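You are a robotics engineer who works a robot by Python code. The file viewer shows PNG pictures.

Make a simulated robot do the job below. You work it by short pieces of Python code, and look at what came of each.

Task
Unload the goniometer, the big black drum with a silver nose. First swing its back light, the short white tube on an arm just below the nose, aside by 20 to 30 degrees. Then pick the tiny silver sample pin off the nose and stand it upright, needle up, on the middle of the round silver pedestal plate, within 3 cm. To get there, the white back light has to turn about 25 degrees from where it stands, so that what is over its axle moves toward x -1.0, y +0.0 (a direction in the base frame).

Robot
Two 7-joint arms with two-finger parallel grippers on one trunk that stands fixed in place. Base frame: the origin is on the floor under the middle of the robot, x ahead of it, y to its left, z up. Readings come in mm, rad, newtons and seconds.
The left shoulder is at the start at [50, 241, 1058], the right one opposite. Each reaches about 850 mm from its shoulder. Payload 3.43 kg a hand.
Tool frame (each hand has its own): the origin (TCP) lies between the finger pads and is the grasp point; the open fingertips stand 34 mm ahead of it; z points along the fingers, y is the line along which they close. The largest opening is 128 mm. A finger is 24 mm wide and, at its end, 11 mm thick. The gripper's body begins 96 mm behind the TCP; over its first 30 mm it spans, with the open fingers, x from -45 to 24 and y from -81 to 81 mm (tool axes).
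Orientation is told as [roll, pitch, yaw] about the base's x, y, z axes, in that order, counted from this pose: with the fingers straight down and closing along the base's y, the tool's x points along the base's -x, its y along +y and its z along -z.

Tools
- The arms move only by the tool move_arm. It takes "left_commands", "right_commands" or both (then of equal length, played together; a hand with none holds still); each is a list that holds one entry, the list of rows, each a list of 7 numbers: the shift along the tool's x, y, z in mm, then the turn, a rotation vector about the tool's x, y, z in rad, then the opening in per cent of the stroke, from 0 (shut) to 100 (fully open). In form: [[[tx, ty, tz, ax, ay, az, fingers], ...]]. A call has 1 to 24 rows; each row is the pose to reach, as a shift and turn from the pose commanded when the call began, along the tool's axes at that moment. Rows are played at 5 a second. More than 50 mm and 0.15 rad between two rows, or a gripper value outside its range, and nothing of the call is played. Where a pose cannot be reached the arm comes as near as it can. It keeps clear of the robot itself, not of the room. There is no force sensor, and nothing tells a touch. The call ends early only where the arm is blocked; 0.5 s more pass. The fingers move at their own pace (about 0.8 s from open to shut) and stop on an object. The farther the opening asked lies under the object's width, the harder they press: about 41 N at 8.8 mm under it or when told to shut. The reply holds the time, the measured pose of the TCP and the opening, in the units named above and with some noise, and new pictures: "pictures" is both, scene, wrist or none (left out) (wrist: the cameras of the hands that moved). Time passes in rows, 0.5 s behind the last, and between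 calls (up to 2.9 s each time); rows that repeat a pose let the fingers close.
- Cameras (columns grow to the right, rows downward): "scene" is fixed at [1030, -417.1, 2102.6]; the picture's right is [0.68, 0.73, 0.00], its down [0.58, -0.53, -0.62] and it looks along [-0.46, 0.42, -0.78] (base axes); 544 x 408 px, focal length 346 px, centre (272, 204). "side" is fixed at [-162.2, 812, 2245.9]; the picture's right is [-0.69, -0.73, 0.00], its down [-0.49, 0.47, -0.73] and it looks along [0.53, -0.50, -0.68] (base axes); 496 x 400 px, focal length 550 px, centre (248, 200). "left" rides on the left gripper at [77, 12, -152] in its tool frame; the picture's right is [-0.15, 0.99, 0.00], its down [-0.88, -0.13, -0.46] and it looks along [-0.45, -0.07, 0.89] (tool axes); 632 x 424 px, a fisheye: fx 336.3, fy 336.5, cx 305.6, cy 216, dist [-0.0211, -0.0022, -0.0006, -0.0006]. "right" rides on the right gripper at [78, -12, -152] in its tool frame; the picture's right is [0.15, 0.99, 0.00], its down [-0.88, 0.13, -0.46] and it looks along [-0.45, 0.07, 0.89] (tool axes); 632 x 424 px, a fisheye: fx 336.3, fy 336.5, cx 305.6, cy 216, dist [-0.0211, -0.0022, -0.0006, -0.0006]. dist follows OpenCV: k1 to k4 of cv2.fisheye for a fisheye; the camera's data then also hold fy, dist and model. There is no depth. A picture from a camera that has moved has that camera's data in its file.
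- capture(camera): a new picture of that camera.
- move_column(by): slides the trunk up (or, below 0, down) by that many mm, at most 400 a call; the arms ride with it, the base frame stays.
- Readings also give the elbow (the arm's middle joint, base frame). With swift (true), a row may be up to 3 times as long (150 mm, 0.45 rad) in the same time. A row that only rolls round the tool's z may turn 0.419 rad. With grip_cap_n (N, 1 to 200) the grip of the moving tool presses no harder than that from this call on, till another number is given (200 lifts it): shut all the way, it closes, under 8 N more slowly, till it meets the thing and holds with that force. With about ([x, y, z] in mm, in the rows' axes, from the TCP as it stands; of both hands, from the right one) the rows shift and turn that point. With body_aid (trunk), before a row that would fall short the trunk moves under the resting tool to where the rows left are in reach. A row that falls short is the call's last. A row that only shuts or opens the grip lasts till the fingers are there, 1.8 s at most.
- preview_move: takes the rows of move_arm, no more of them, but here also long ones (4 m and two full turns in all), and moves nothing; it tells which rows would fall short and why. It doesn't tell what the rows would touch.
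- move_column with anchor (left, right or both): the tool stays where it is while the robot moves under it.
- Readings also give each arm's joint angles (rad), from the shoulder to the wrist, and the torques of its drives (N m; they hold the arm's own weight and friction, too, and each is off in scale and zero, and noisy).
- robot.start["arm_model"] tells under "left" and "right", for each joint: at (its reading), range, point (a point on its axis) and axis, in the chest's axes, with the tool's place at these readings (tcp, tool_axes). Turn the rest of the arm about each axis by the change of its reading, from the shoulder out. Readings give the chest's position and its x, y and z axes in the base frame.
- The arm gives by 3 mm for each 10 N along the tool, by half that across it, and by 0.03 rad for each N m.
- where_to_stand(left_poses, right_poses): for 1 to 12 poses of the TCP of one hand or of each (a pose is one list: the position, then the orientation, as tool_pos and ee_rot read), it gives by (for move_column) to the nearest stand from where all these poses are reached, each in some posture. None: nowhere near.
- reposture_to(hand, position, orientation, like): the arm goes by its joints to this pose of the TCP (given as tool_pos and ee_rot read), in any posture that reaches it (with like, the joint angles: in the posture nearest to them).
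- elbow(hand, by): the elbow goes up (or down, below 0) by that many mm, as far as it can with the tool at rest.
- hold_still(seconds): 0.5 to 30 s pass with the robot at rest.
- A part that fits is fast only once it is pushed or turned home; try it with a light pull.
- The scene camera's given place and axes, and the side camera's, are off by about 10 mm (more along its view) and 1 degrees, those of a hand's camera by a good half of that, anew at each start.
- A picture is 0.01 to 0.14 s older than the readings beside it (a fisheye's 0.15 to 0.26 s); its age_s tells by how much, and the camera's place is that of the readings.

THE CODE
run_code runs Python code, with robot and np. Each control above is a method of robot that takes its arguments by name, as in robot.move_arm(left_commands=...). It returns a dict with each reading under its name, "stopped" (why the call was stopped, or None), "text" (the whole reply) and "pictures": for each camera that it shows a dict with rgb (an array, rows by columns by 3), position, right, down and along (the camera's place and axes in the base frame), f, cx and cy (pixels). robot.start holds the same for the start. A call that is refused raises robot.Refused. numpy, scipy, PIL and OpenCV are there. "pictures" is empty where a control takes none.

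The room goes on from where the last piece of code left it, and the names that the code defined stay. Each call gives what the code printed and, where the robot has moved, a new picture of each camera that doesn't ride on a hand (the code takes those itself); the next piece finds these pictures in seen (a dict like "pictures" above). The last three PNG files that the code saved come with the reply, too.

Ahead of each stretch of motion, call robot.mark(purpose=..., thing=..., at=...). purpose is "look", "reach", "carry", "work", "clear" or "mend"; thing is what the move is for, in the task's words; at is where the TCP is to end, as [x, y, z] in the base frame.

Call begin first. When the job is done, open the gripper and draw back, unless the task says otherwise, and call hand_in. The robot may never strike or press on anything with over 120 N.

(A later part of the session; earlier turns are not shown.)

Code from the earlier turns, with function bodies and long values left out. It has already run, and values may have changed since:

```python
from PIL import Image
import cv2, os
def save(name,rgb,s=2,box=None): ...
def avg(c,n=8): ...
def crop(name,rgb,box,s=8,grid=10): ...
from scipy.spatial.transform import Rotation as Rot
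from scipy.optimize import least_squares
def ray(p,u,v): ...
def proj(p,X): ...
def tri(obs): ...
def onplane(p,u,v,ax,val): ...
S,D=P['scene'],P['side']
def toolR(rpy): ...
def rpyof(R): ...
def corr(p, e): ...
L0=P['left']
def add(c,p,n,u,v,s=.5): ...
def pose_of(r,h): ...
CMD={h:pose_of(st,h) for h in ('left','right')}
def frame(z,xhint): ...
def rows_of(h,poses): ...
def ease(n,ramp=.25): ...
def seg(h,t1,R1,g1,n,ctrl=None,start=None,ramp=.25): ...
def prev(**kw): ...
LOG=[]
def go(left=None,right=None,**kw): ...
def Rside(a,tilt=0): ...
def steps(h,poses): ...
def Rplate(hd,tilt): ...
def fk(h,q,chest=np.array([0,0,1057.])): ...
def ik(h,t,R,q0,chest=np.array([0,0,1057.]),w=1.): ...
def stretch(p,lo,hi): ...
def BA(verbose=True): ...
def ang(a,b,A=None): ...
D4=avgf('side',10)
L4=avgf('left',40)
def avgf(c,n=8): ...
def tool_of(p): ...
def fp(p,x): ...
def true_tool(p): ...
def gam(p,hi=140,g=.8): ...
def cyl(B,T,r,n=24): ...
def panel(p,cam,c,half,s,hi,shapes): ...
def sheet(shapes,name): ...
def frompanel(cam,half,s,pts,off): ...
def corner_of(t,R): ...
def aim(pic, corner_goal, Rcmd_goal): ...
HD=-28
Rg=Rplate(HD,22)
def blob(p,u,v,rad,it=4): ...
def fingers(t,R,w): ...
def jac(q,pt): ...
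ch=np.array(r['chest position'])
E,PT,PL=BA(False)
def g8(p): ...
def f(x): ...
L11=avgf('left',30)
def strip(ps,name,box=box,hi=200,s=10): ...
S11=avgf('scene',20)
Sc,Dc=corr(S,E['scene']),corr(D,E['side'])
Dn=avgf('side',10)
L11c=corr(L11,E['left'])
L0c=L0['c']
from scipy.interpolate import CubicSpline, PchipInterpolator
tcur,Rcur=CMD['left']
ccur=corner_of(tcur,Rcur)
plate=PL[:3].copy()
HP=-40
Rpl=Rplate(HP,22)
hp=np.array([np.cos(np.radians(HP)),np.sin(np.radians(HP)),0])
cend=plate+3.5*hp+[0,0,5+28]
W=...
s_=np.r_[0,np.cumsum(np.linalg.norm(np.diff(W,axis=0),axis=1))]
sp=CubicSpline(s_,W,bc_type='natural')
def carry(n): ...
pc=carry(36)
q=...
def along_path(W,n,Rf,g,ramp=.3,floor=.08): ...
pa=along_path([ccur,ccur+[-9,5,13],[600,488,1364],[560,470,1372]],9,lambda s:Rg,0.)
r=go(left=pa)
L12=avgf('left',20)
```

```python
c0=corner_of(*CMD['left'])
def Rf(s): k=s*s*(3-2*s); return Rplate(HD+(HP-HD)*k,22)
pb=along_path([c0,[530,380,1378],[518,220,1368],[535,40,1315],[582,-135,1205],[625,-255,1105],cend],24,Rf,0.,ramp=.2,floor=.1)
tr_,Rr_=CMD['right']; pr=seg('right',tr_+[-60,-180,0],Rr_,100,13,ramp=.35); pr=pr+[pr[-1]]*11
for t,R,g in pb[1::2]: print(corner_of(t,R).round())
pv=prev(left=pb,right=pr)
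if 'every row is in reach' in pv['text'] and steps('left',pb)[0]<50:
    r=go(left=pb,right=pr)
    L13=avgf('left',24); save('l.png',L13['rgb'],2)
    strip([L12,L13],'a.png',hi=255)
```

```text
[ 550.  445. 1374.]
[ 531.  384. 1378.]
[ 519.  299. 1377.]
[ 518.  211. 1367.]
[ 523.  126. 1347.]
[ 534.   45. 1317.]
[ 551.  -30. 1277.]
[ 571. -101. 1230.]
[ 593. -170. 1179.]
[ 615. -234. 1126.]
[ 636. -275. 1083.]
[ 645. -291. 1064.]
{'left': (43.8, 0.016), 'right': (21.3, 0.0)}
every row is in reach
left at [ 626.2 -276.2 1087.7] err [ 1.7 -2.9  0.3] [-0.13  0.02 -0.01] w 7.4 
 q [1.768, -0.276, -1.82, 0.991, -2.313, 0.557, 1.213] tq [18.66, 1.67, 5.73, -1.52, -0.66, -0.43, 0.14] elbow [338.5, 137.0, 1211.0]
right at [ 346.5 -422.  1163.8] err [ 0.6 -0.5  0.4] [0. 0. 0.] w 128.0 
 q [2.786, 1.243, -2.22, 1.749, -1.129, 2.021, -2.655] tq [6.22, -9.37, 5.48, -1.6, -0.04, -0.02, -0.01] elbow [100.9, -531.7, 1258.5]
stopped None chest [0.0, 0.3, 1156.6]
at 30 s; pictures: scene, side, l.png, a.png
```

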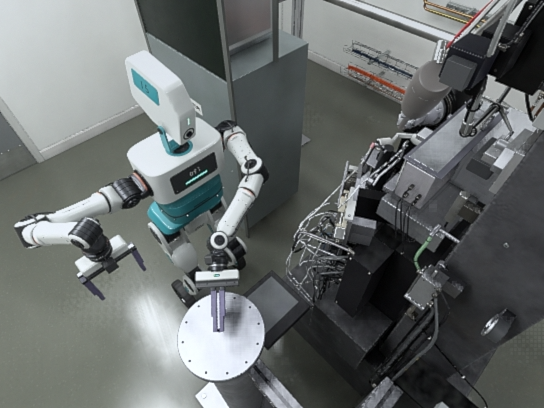

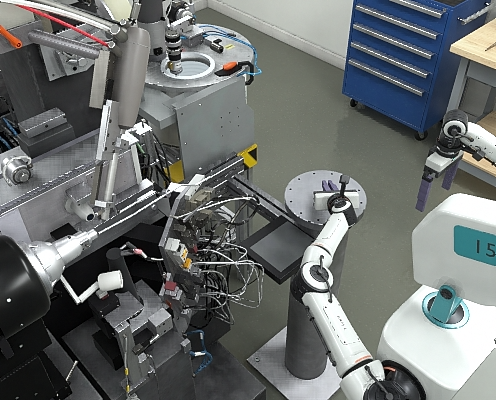

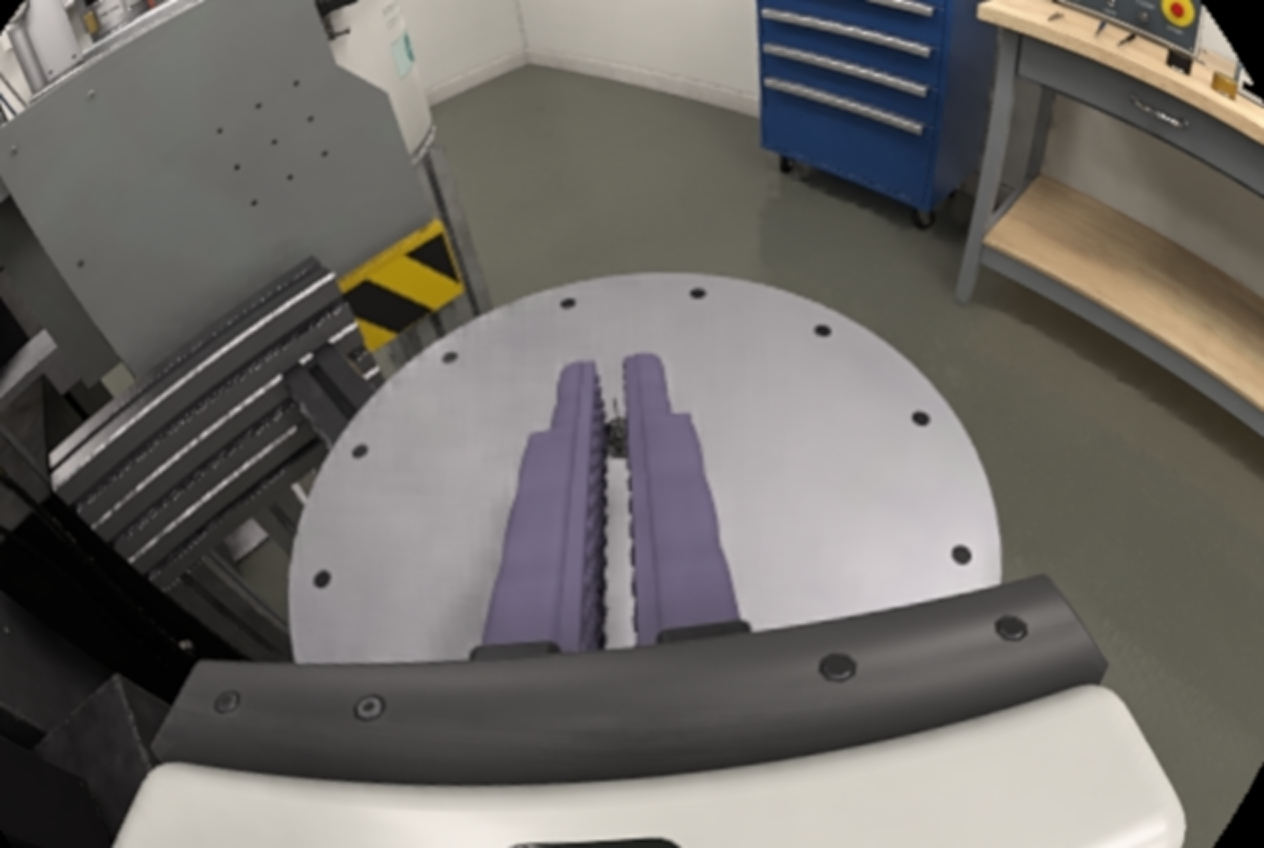

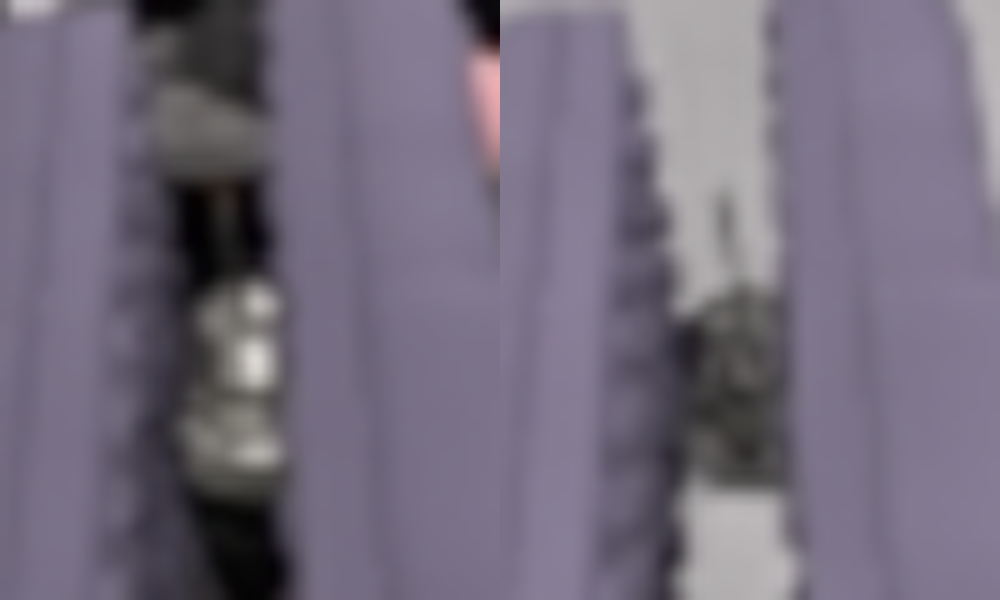

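```python
hh=[(161,289.5),(180,225.5),(225,178.5),(284,151.5),(349,146.5),(411,165),(460,209),(480.5,277)]
hb=[blob(L13,u,v,6) for u,v in hh]; print(hb)
cam=corr(L13,E['left']); X=np.array([onplane(cam,u,v,2,1030.5) for u,v in hb]); an=np.degrees(np.arctan2(X[:,1]-PL[1],X[:,0]-PL[0])); print(an.round(1))
an=(np.round(an/30)*30).astype(int)
for a_,b_ in zip(an,hb): add('left',L13,('h',int(a_)),*b_,.3)
t13,R13=tool_of(L13)
def pnp(pic,hb,an,Rr):
    cam=corr(pic,E['left'])
    def f(x):
        Xh=Rot.from_rotvec(x[3:6]).apply(Rr*np.c_[np.cos(np.radians(an)),np.sin(np.radians(an)),0*an])+x[:3]; return (proj(cam,Xh)-hb).ravel()
    s=least_squares(f,np.r_[PL[:3],0,0,0]); return s.x,np.abs(s.fun).max()
for Rr in (117.5,118,118.5):
    x,e=pnp(L13,np.array(hb),an,Rr); nrm=Rot.from_rotvec(x[3:]).apply([0,0,1]); print(Rr,x[:3].round(1),np.degrees(x[3:]).round(2),round(e,2),'corner above plate',round((corner_of(t13,R13)-x[:3])@nrm,2))
E,PT,PL=BA()
t13,R13=true_tool(L13); c13=corner_of(t13,R13); print('corner',c13.round(1),'reading',corner_of(*pose_of(r,'left')).round(1),'fk',corner_of(*fk('left',r['left_joint angles'],np.array(r['chest position']))[:2]).round(1),'cmd',corner_of(*CMD['left']).round(1))
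print('above plate',c13[2]-PL[2],'tilt err',np.degrees(Rot.from_matrix(R13@Rpl.T).as_rotvec()))
S13=avgf('scene',20); crop('a.png',S13['rgb'],(185,270,255,350),12,5)
```

```text
[(160.6, 289.27), (179.47, 225.26), (224.56, 178.23), (283.58, 151.17), (348.43, 146.3), (410.92, 164.9), (459.91, 208.82), (480.29, 276.96)]
[  59.4   29.5   -0.2  -29.8  -59.6  -89.6 -119.6 -149.6]
117.5 [ 643.8 -289.1 1029.9] [ 0.15 -0.15  0.07] 0.21 corner above plate 33.33
118 [ 644.2 -289.5 1029. ] [ 0.15 -0.15  0.07] 0.21 corner above plate 34.15
118.5 [ 644.7 -289.8 1028.2] [ 0.15 -0.15  0.07] 0.21 corner above plate 34.98
scene [-3.7 -0.6 -5.2] [0.81 0.08 1.11] [4.1 5.4 2.3]
side [ 0.7  6.5 -3. ] [ 0.35 -0.17  0.29] [3.  2.8 3.2]
left [-1.4 -4.8 -6.3] [-0.5   0.11 -0.05] [0.4 0.4 0.9]
right [6.3 3.  0.6] [-0.02 -0.42 -0.  ] [1.2 0.8 1.3]
pic 0 [ 0.2  0.7 -0. ] [-0.05  0.06 -0.12]
pic 1 [-0.1 -0.  -0. ] [ 0.01 -0.05 -0.01]
pic 2 [ 0.1 -0.6 -0.2] [ 0.33 -0.01  0.09]
pic 3 [ 0.8 -0.1 -0.8] [ 0.03  0.04 -0.01]
pic 4 [-0.9  0.2  0.2] [-0.07  0.   -0.05]
pic 5 [-0.2  0.6 -0.1] [-0.02 -0.04 -0.04]
pic 6 [ 2.2 -0.4  1.9] [-0.06 -0.78  0.35]
pic 7 [-0.9  0.3  0.6] [-0.02  0.06  0.03]
pic 8 [ 0.1  0.2 -0.1] [-0.07  0.01  0.02]
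pic 9 [-1.1  0.9 -1.8] [ 0.01 -0.06 -0.03]
pic 10 [-0.2  0.1 -0. ] [-0.07 -0.01 -0.01]
pic 11 [ 0.2 -0.1 -0.4] [ 0.01  0.05 -0.02]
plate [ 644.03 -289.67 1029.06  118.29   -0.  ] [0.95 0.99 1.12 0.28 0.  ]
axle [ 723.   584.7 1338.1] [4.1 3.9 1. ]
b1 [ 487.5 -440.7   30.5] [2.9 4.8 9.6]
b2 [ 487.2 -131.9   26.7] [ 3.6  3.8 15.2]
b3 [ 795.9 -131.4   29.7] [ 6.3  4.8 14.6]
bh1 [ 643.5  520.7 1404. ] [0.7 0.5 0.5]
bh2 [ 643.6  520.8 1390.3] [0.7 0.5 0.5]
bh3 [ 643.5  533.5 1390.4] [0.7 0.5 0.5]
blk [ 641.1  525.2 1397.1] [0.9 0.7 0.6]
ctip [ 616.1  445.2 1342.2] [1.9 1.5 0.7]
cube [ 626.6  529.3 1256.6] [2.5 1.9 2.2]
d1 [ 580.5  714.4 1438.8] [1.2 1.2 1.2]
d2 [ 573.8  713.6 1369.2] [1.2 1.2 1.1]
elbow [ 601.1  588.3 1336.6] [1.3 1.6 1. ]
elbow3 [ 604.1  589.1 1306.2] [1.3 1.6 1.1]
hole [ 661.4  548.2 1424.3] [1.5 0.6 0.9]
lens [ 710.5  474.9 1397.3] [0.9 0.4 0.5]
mouth [ 595.1  488.2 1349.6] [1.  1.  0.6]
mouth3 [ 596.9  489.6 1316.3] [4.3 5.1 1.8]
nose [ 661.3  493.7 1397. ] [1.3 1.  0.5]
pin [ 644.8  471.6 1325.5] [0.7 0.5 0.6]
pink [ 610.7  428.5 1329.6] [0.6 0.5 0.5]
tip [ 645.2  471.6 1340.9] [0.6 0.4 0.5]
corner [ 647.2 -294.4 1063.5] reading [ 646.9 -293.6 1063.9] fk [ 647.4 -292.7 1061.3] cmd [ 645.2 -290.7 1063.5]
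above plate 34.43097711467908 tilt err [-0.28031372  0.04595128  0.12395779]
at 30 s; pictures: a.png
```

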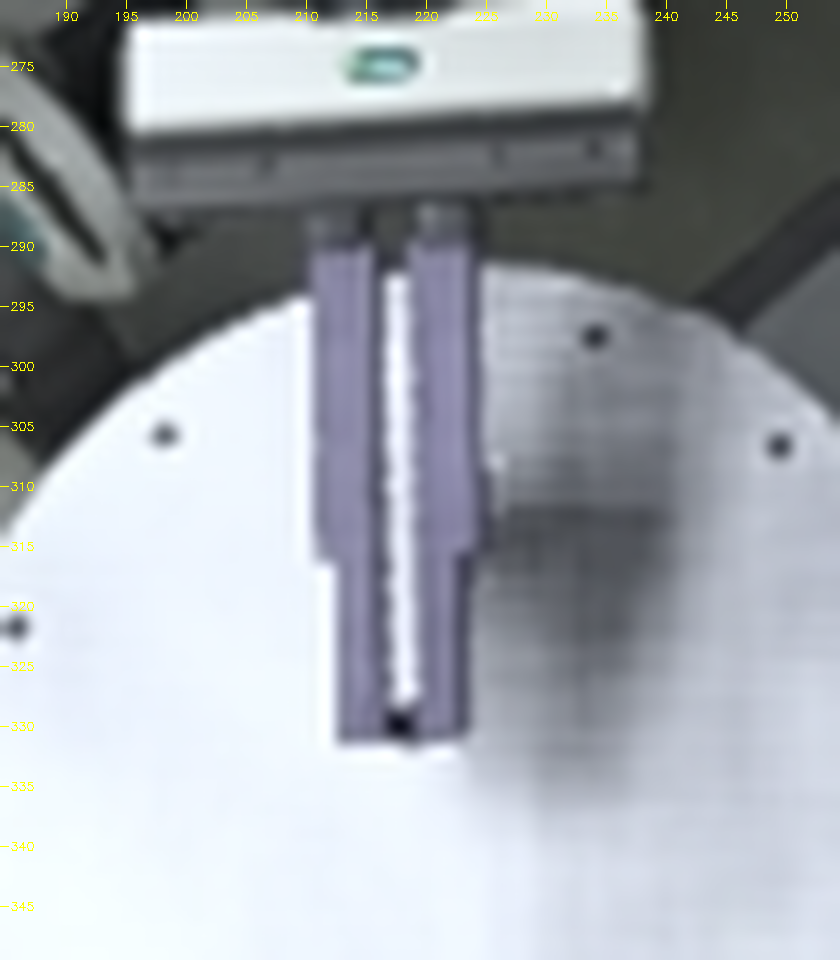

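```python
tg=CMD['left'][0]+[0,1.5,-29.5]
pd_=[(CMD['left'][0]+(tg-CMD['left'][0])*s,Rpl,0.) for s in (.1,.3,.52,.71,.85,.94,.985,1)]
robot.mark(purpose='carry',thing='sample pin',at=[float(v) for v in tg])
r=go(left=pd_)
L14=avgf('left',24); save('l.png',L14['rgb'],2)
strip([L13,L14],'a.png',hi=255)
def holes(p):
    cam=corr(p,E['left']); q=proj(cam,PL[:3]+PL[3]*np.c_[np.cos(np.radians(an)),np.sin(np.radians(an)),0*an]); return np.array([blob(p,u,v,7,6) for u,v in q])
def rel(p):
    hb=holes(p); x,e=pnp(p,hb,an,PL[3]); nrm=Rot.from_rotvec(x[3:]).apply([0,0,1]); d=corner_of(*tool_of(p))-x[:3]; print('corner over plate',round(d@nrm,2),'xy',d[:2].round(1),'tilt',np.degrees(x[3:]).round(2),'res',round(e,2)); return x
rel(L13); rel(L14)
J=jac(r['left_joint angles'],corner_of(*CMD['left']))[:,:3]; dq=np.array(r['left_joint torques'])-np.array(LOG[-2]['left_joint torques']); print('force',-np.linalg.lstsq(J,dq,rcond=None)[0].round(1),dq)
```

```text
left at [ 625.8 -273.6 1059.4] err [ 1.3 -1.8  1.5] [-0.13  0.02  0.11] w 7.4 
 q [1.719, -0.272, -1.854, 1.007, -2.416, 0.543, 1.3] tq [18.61, 1.4, 5.79, -1.56, -0.65, -0.49, 0.12] elbow [340.4, 138.8, 1198.0]
stopped None chest [-1.0, -0.5, 1159.3]
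corner over plate 34.51 xy [ 3.2 -4.6] tilt [ 0.13 -0.13  0.09] res 0.21
corner over plate 6.28 xy [ 3.6 -3. ] tilt [0.16 0.02 0.12] res 0.13
force [-0.8  1.1  0.3] [-0.05 -0.27  0.06 -0.04  0.01 -0.06 -0.02]
at 32 s; pictures: scene, side, l.png, a.png
```

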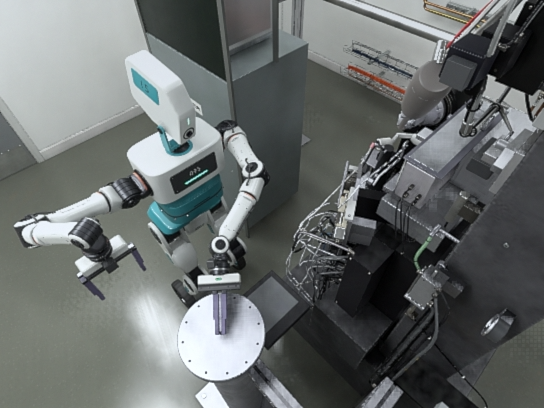

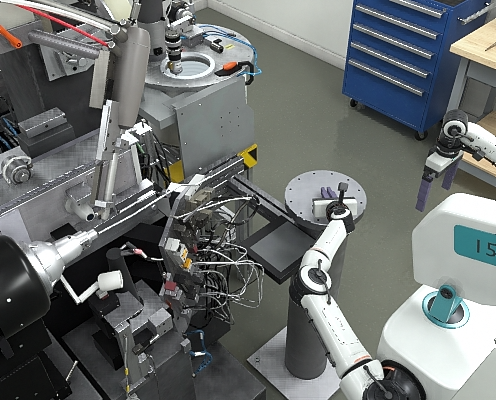

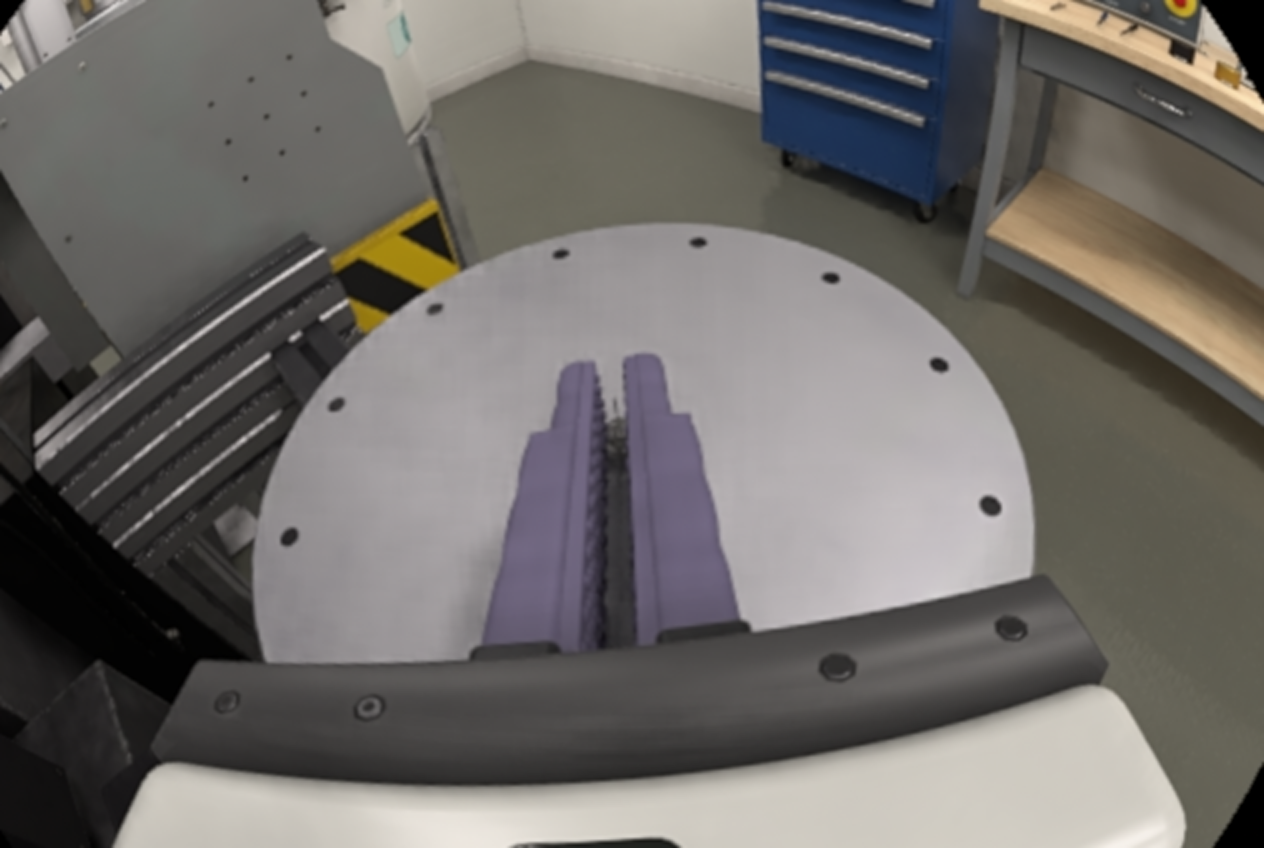

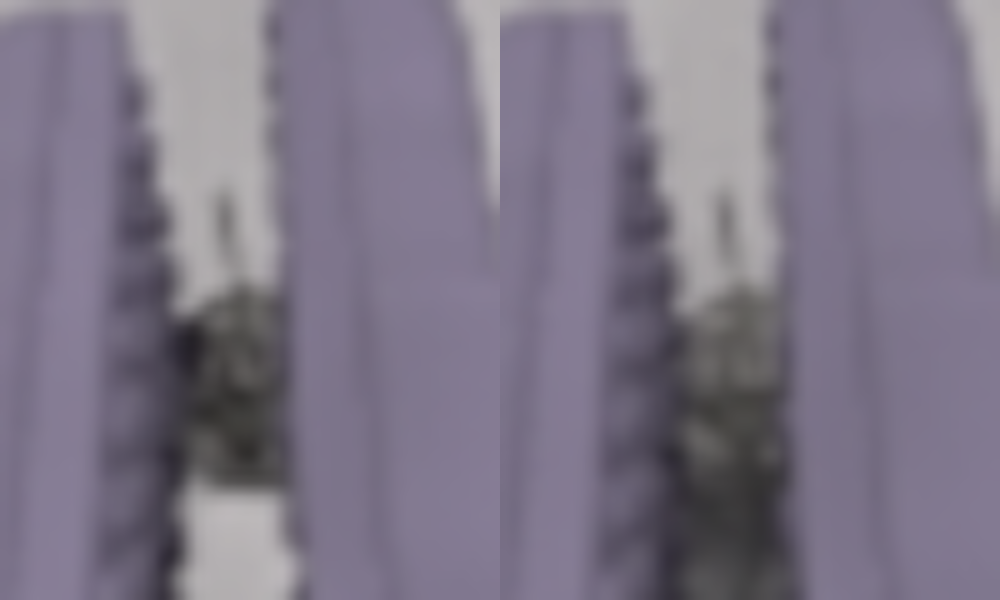

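```python
t0=CMD['left'][0]; r=go(left=[(t0-[0,0,1.2],Rpl,0.),(t0-[0,0,2.2],Rpl,0.)])
L15=avgf('left',24); strip([L14,L15],'a.png',hi=255); rel(L15)
dq=np.array(r['left_joint torques'])-np.array(LOG[-2]['left_joint torques']); print('force',-np.linalg.lstsq(J,dq,rcond=None)[0].round(1),dq)
```

```text
left at [ 625.8 -273.4 1058.9] err [ 1.3 -1.6  3.2] [-0.18 -0.01  0.23] w 7.4 
 q [1.716, -0.271, -1.854, 1.007, -2.421, 0.543, 1.302] tq [17.07, 1.34, 5.37, -1.17, -0.43, -0.31, 0.15] elbow [337.7, 138.8, 1197.0]
stopped None chest [-1.1, -0.4, 1159.3]
corner over plate 5.34 xy [ 3.8 -2.6] tilt [ 0.14 -0.02 -0.03] res 0.11
force [-0.   0.   2.2] [-1.54 -0.06 -0.42  0.39  0.22  0.18  0.03]
at 33 s; pictures: scene, side, a.png
```

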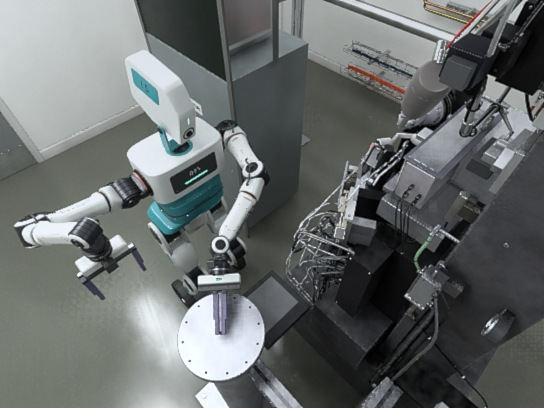

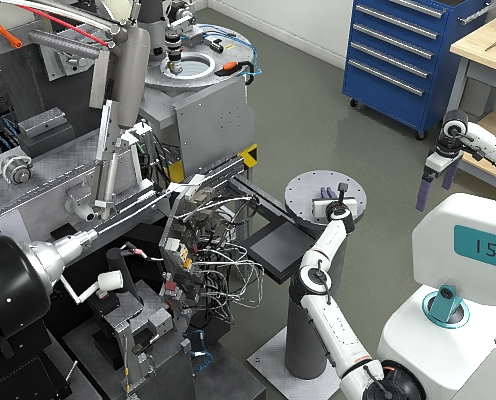

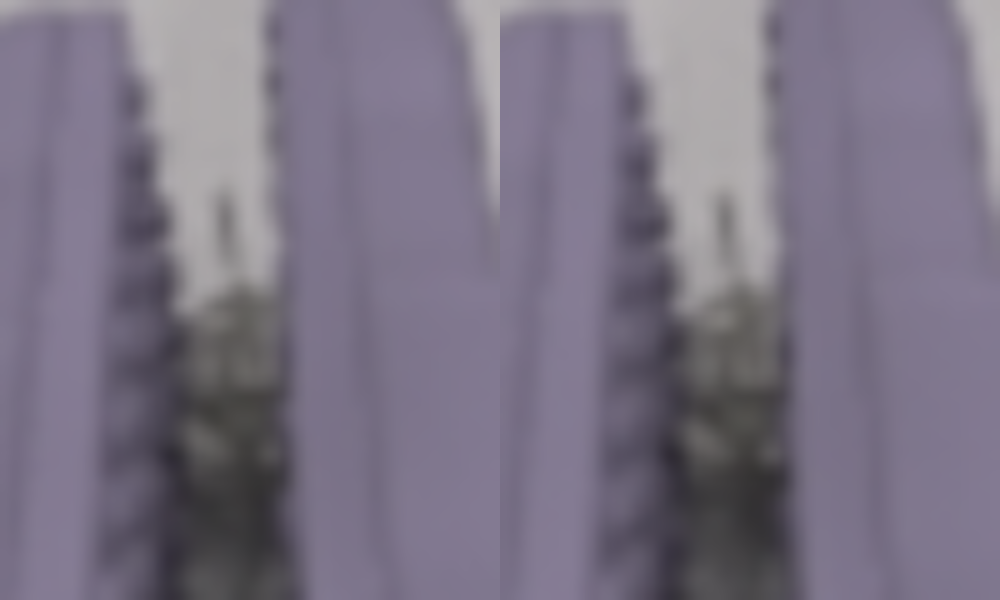

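```python
t0=CMD['left'][0]
ret=t0-110*hp+[0,0,95]
robot.mark(purpose='clear',thing='sample pin',at=[float(v) for v in ret])
r=go(left=[(t0,Rpl,12.),(t0,Rpl,30.)])
L16=avgf('left',24); strip([L15,L16],'a.png',hi=255); rel(L16); save('l.png',L16['rgb'],2)
```

```text
left at [ 626.6 -273.1 1055.4] err [ 2.1 -1.3 -0.3] [-0.21  0.01  0.24] w 38.3 
 q [1.712, -0.271, -1.854, 1.007, -2.428, 0.543, 1.307] tq [18.75, 0.98, 5.86, -1.55, -0.56, -0.41, 0.05] elbow [339.4, 139.4, 1194.4]
stopped None chest [-1.0, -0.5, 1159.3]
corner over plate 3.57 xy [ 3.9 -2.5] tilt [0.07 0.01 0.1 ] res 0.09
at 34 s; pictures: scene, side, a.png, l.png
```

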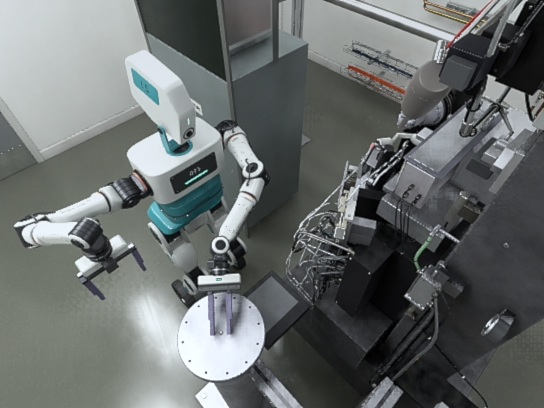

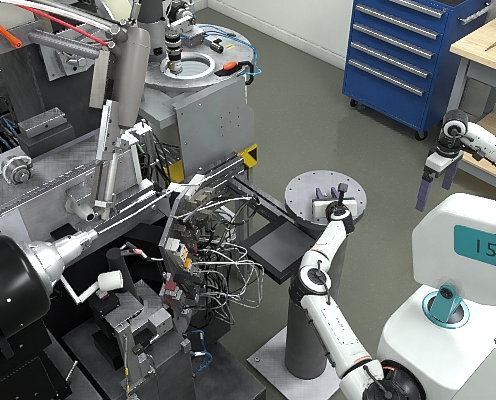

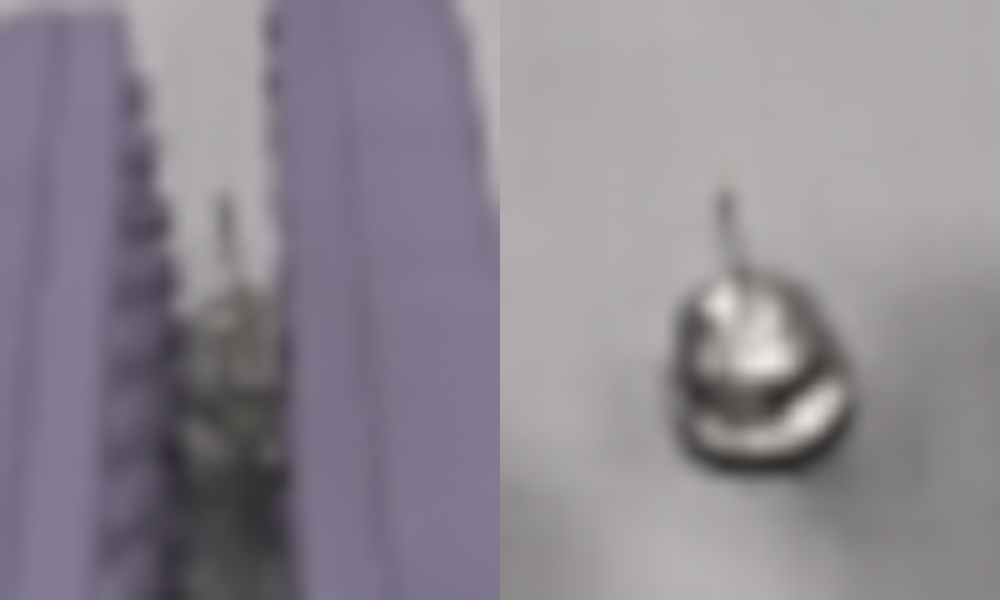

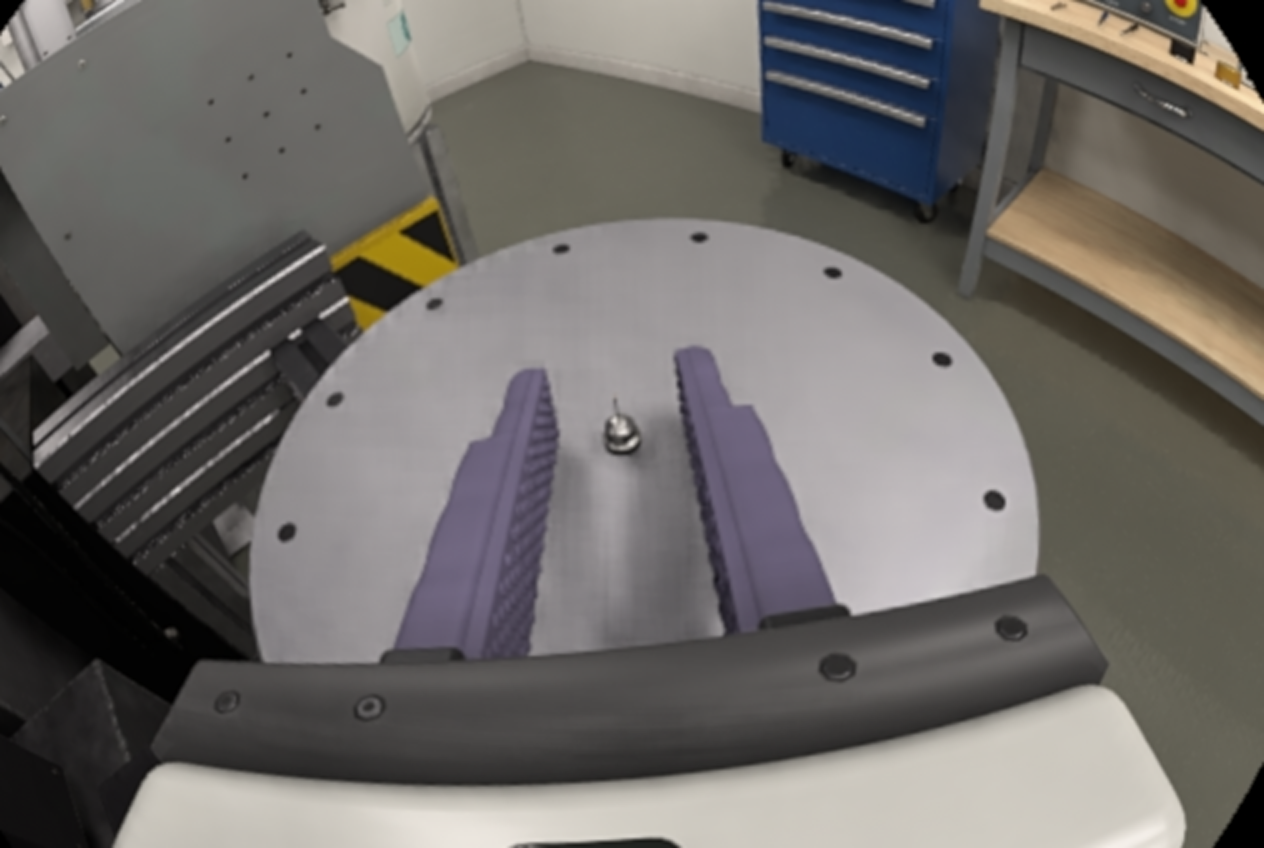

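```python
pz_=seg('left',ret,Rpl,100,10)
pv=prev(left=pz_)
r=go(left=pz_)
L17=avgf('left',24); save('l.png',L17['rgb'],2)
cam=corr(L17,E['left']); u,v=proj(cam,PL[:3]+[0,0,6]); crop('a.png',L17['rgb'],(int(u)-30,int(v)-30,int(u)+30,int(v)+30),12,10)
x=pnp(L16,holes(L16),an,PL[3])[0]; c16=corr(L16,E['left']); print('pin base from plate middle',onplane(c16,311,219.5,2,x[2]+1.5)-x[:3])
De=avgf('side',16); Se=avgf('scene',16); Sc,Dc=corr(S,E['scene']),corr(D,E['side'])
def swing(X,deg): return PT['axle']+Rot.from_rotvec([0,-np.radians(deg),0]).apply(np.array(X)-PT['axle'])
ims=[]
for pic,cm,box,s in ((De,Dc,(55,245,135,320),8),(Se,Sc,(365,115,413,160),13.33)):
    im=cv2.resize(pic['rgb'][box[1]:box[3],box[0]:box[2]],(640,600),interpolation=cv2.INTER_CUBIC).copy()
    for deg,col in ((0,(0,128,255)),(20,(255,0,0)),(25,(0,255,0)),(30,(255,0,0))):
        for X in (PT['elbow'],PT['mouth']):
            q=(proj(cm,swing(X,deg))-box[:2]+.5)*s; cv2.circle(im,tuple(int(a) for a in q),3,col,-1)
    ims.append(im)
Image.fromarray(np.hstack(ims)).save('b.png')
print('change at the arm since the push', np.abs(De['f32'][280:308,62:95]-D4['f32'][280:308,62:95]).mean())
e=onplane(Dc,78.3,302,1,PT['elbow'][1]); m=tri([(L4['c'],358,187),(Sc,378.5,143.5)]); print(ang(PT['mouth'],onplane(L4['c'],358,187,1,PT['mouth'][1])))
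```

```text
{'left': (18.8, 0.0)}
every row is in reach
left at [ 540.6 -202.1 1151.2] err [ 0.4 -1.   0.5] [-0.18 -0.01  0.34] w 127.9 
 q [1.977, 0.042, -1.735, 1.616, -2.356, 0.813, 1.419] tq [17.41, 1.69, 7.16, -2.08, -0.74, -0.26, 0.02] elbow [337.0, 233.1, 1276.2]
stopped None chest [0.1, -0.5, 1157.5]
pin base from plate middle [ 0.87699941 -0.28895149  1.49697347]
change at the arm since the push 3.6448953823953825
25.746689988607308
at 37 s; pictures: scene, side, l.png, a.png, b.png
```

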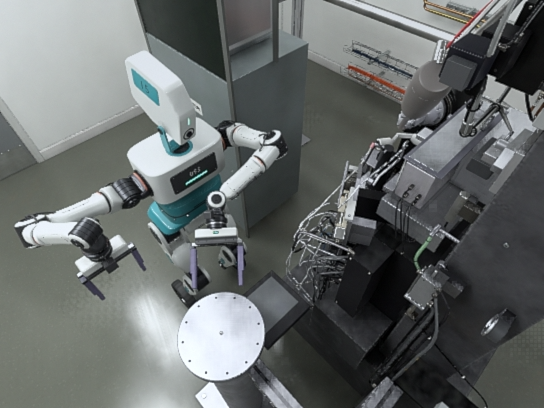

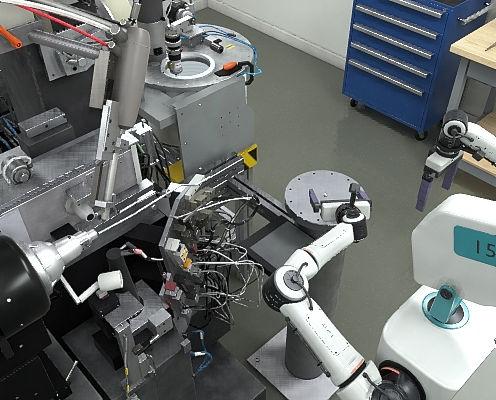

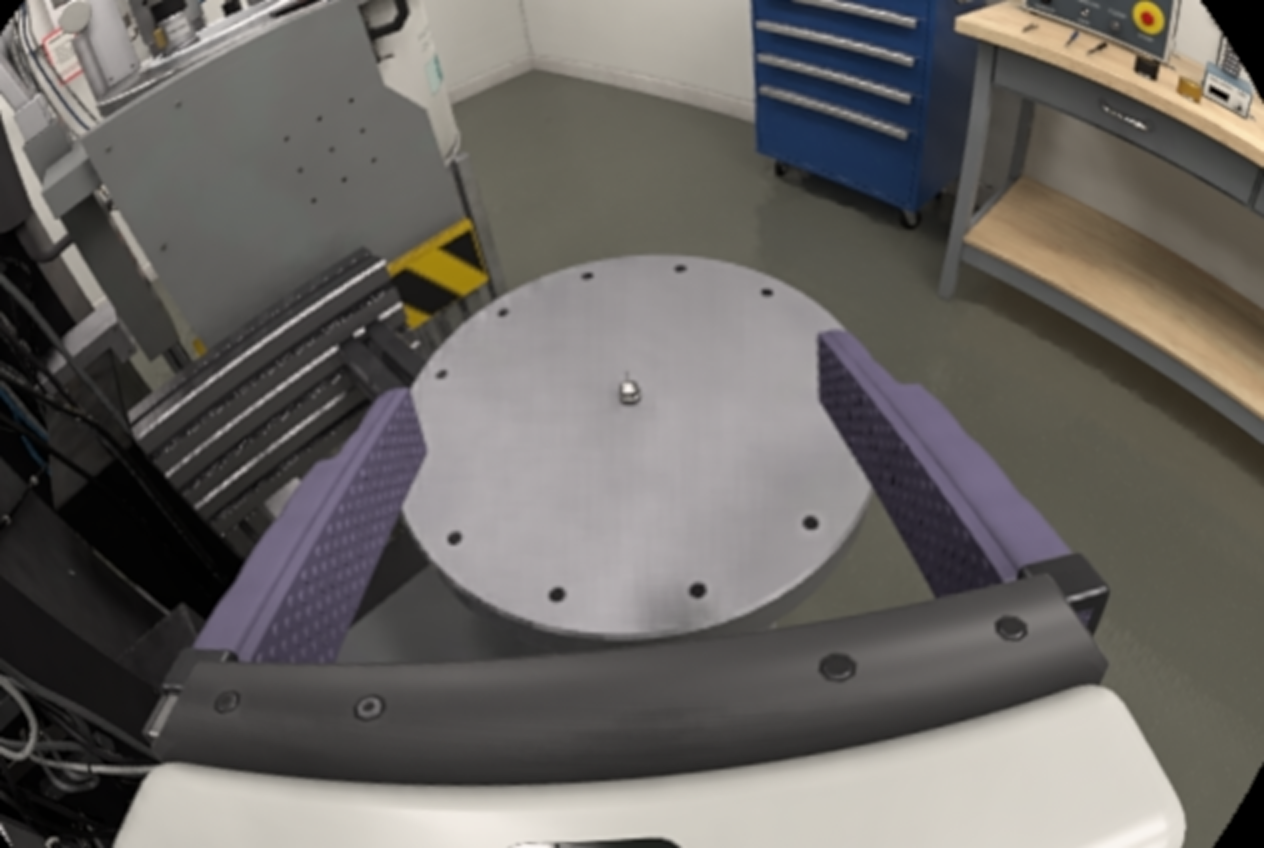

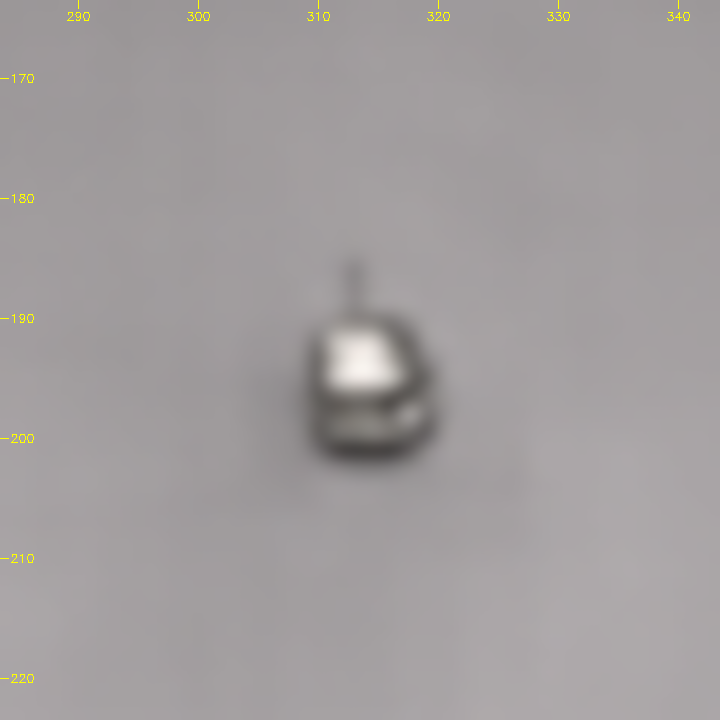

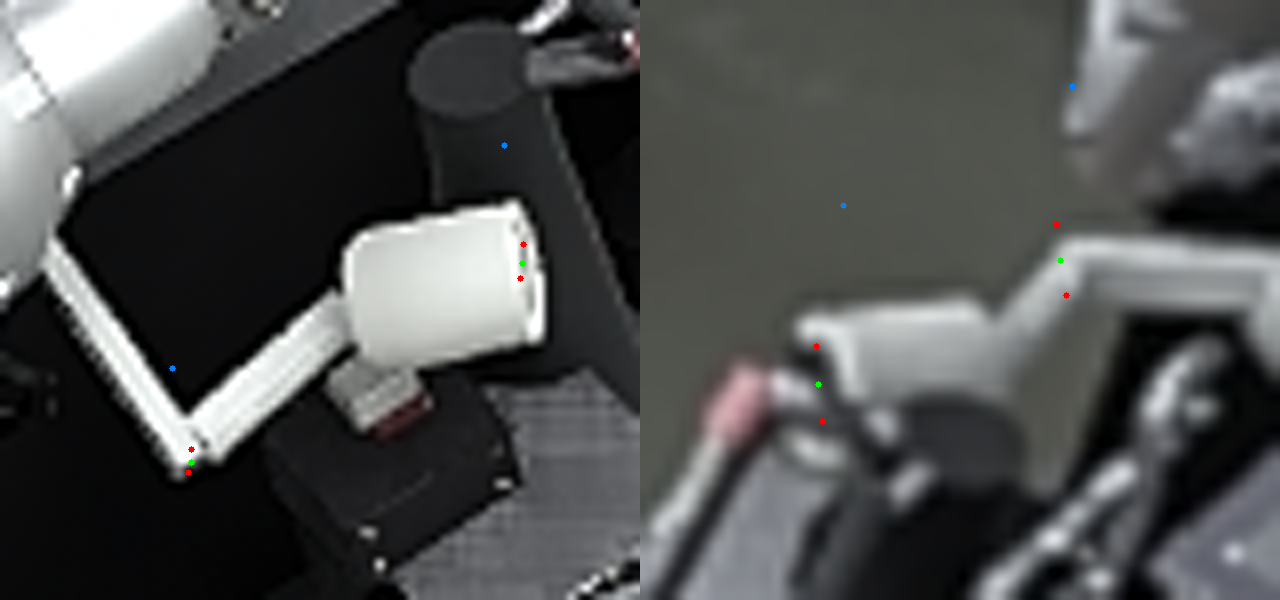

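Request:
hand_in()

```text
Handed in.
```

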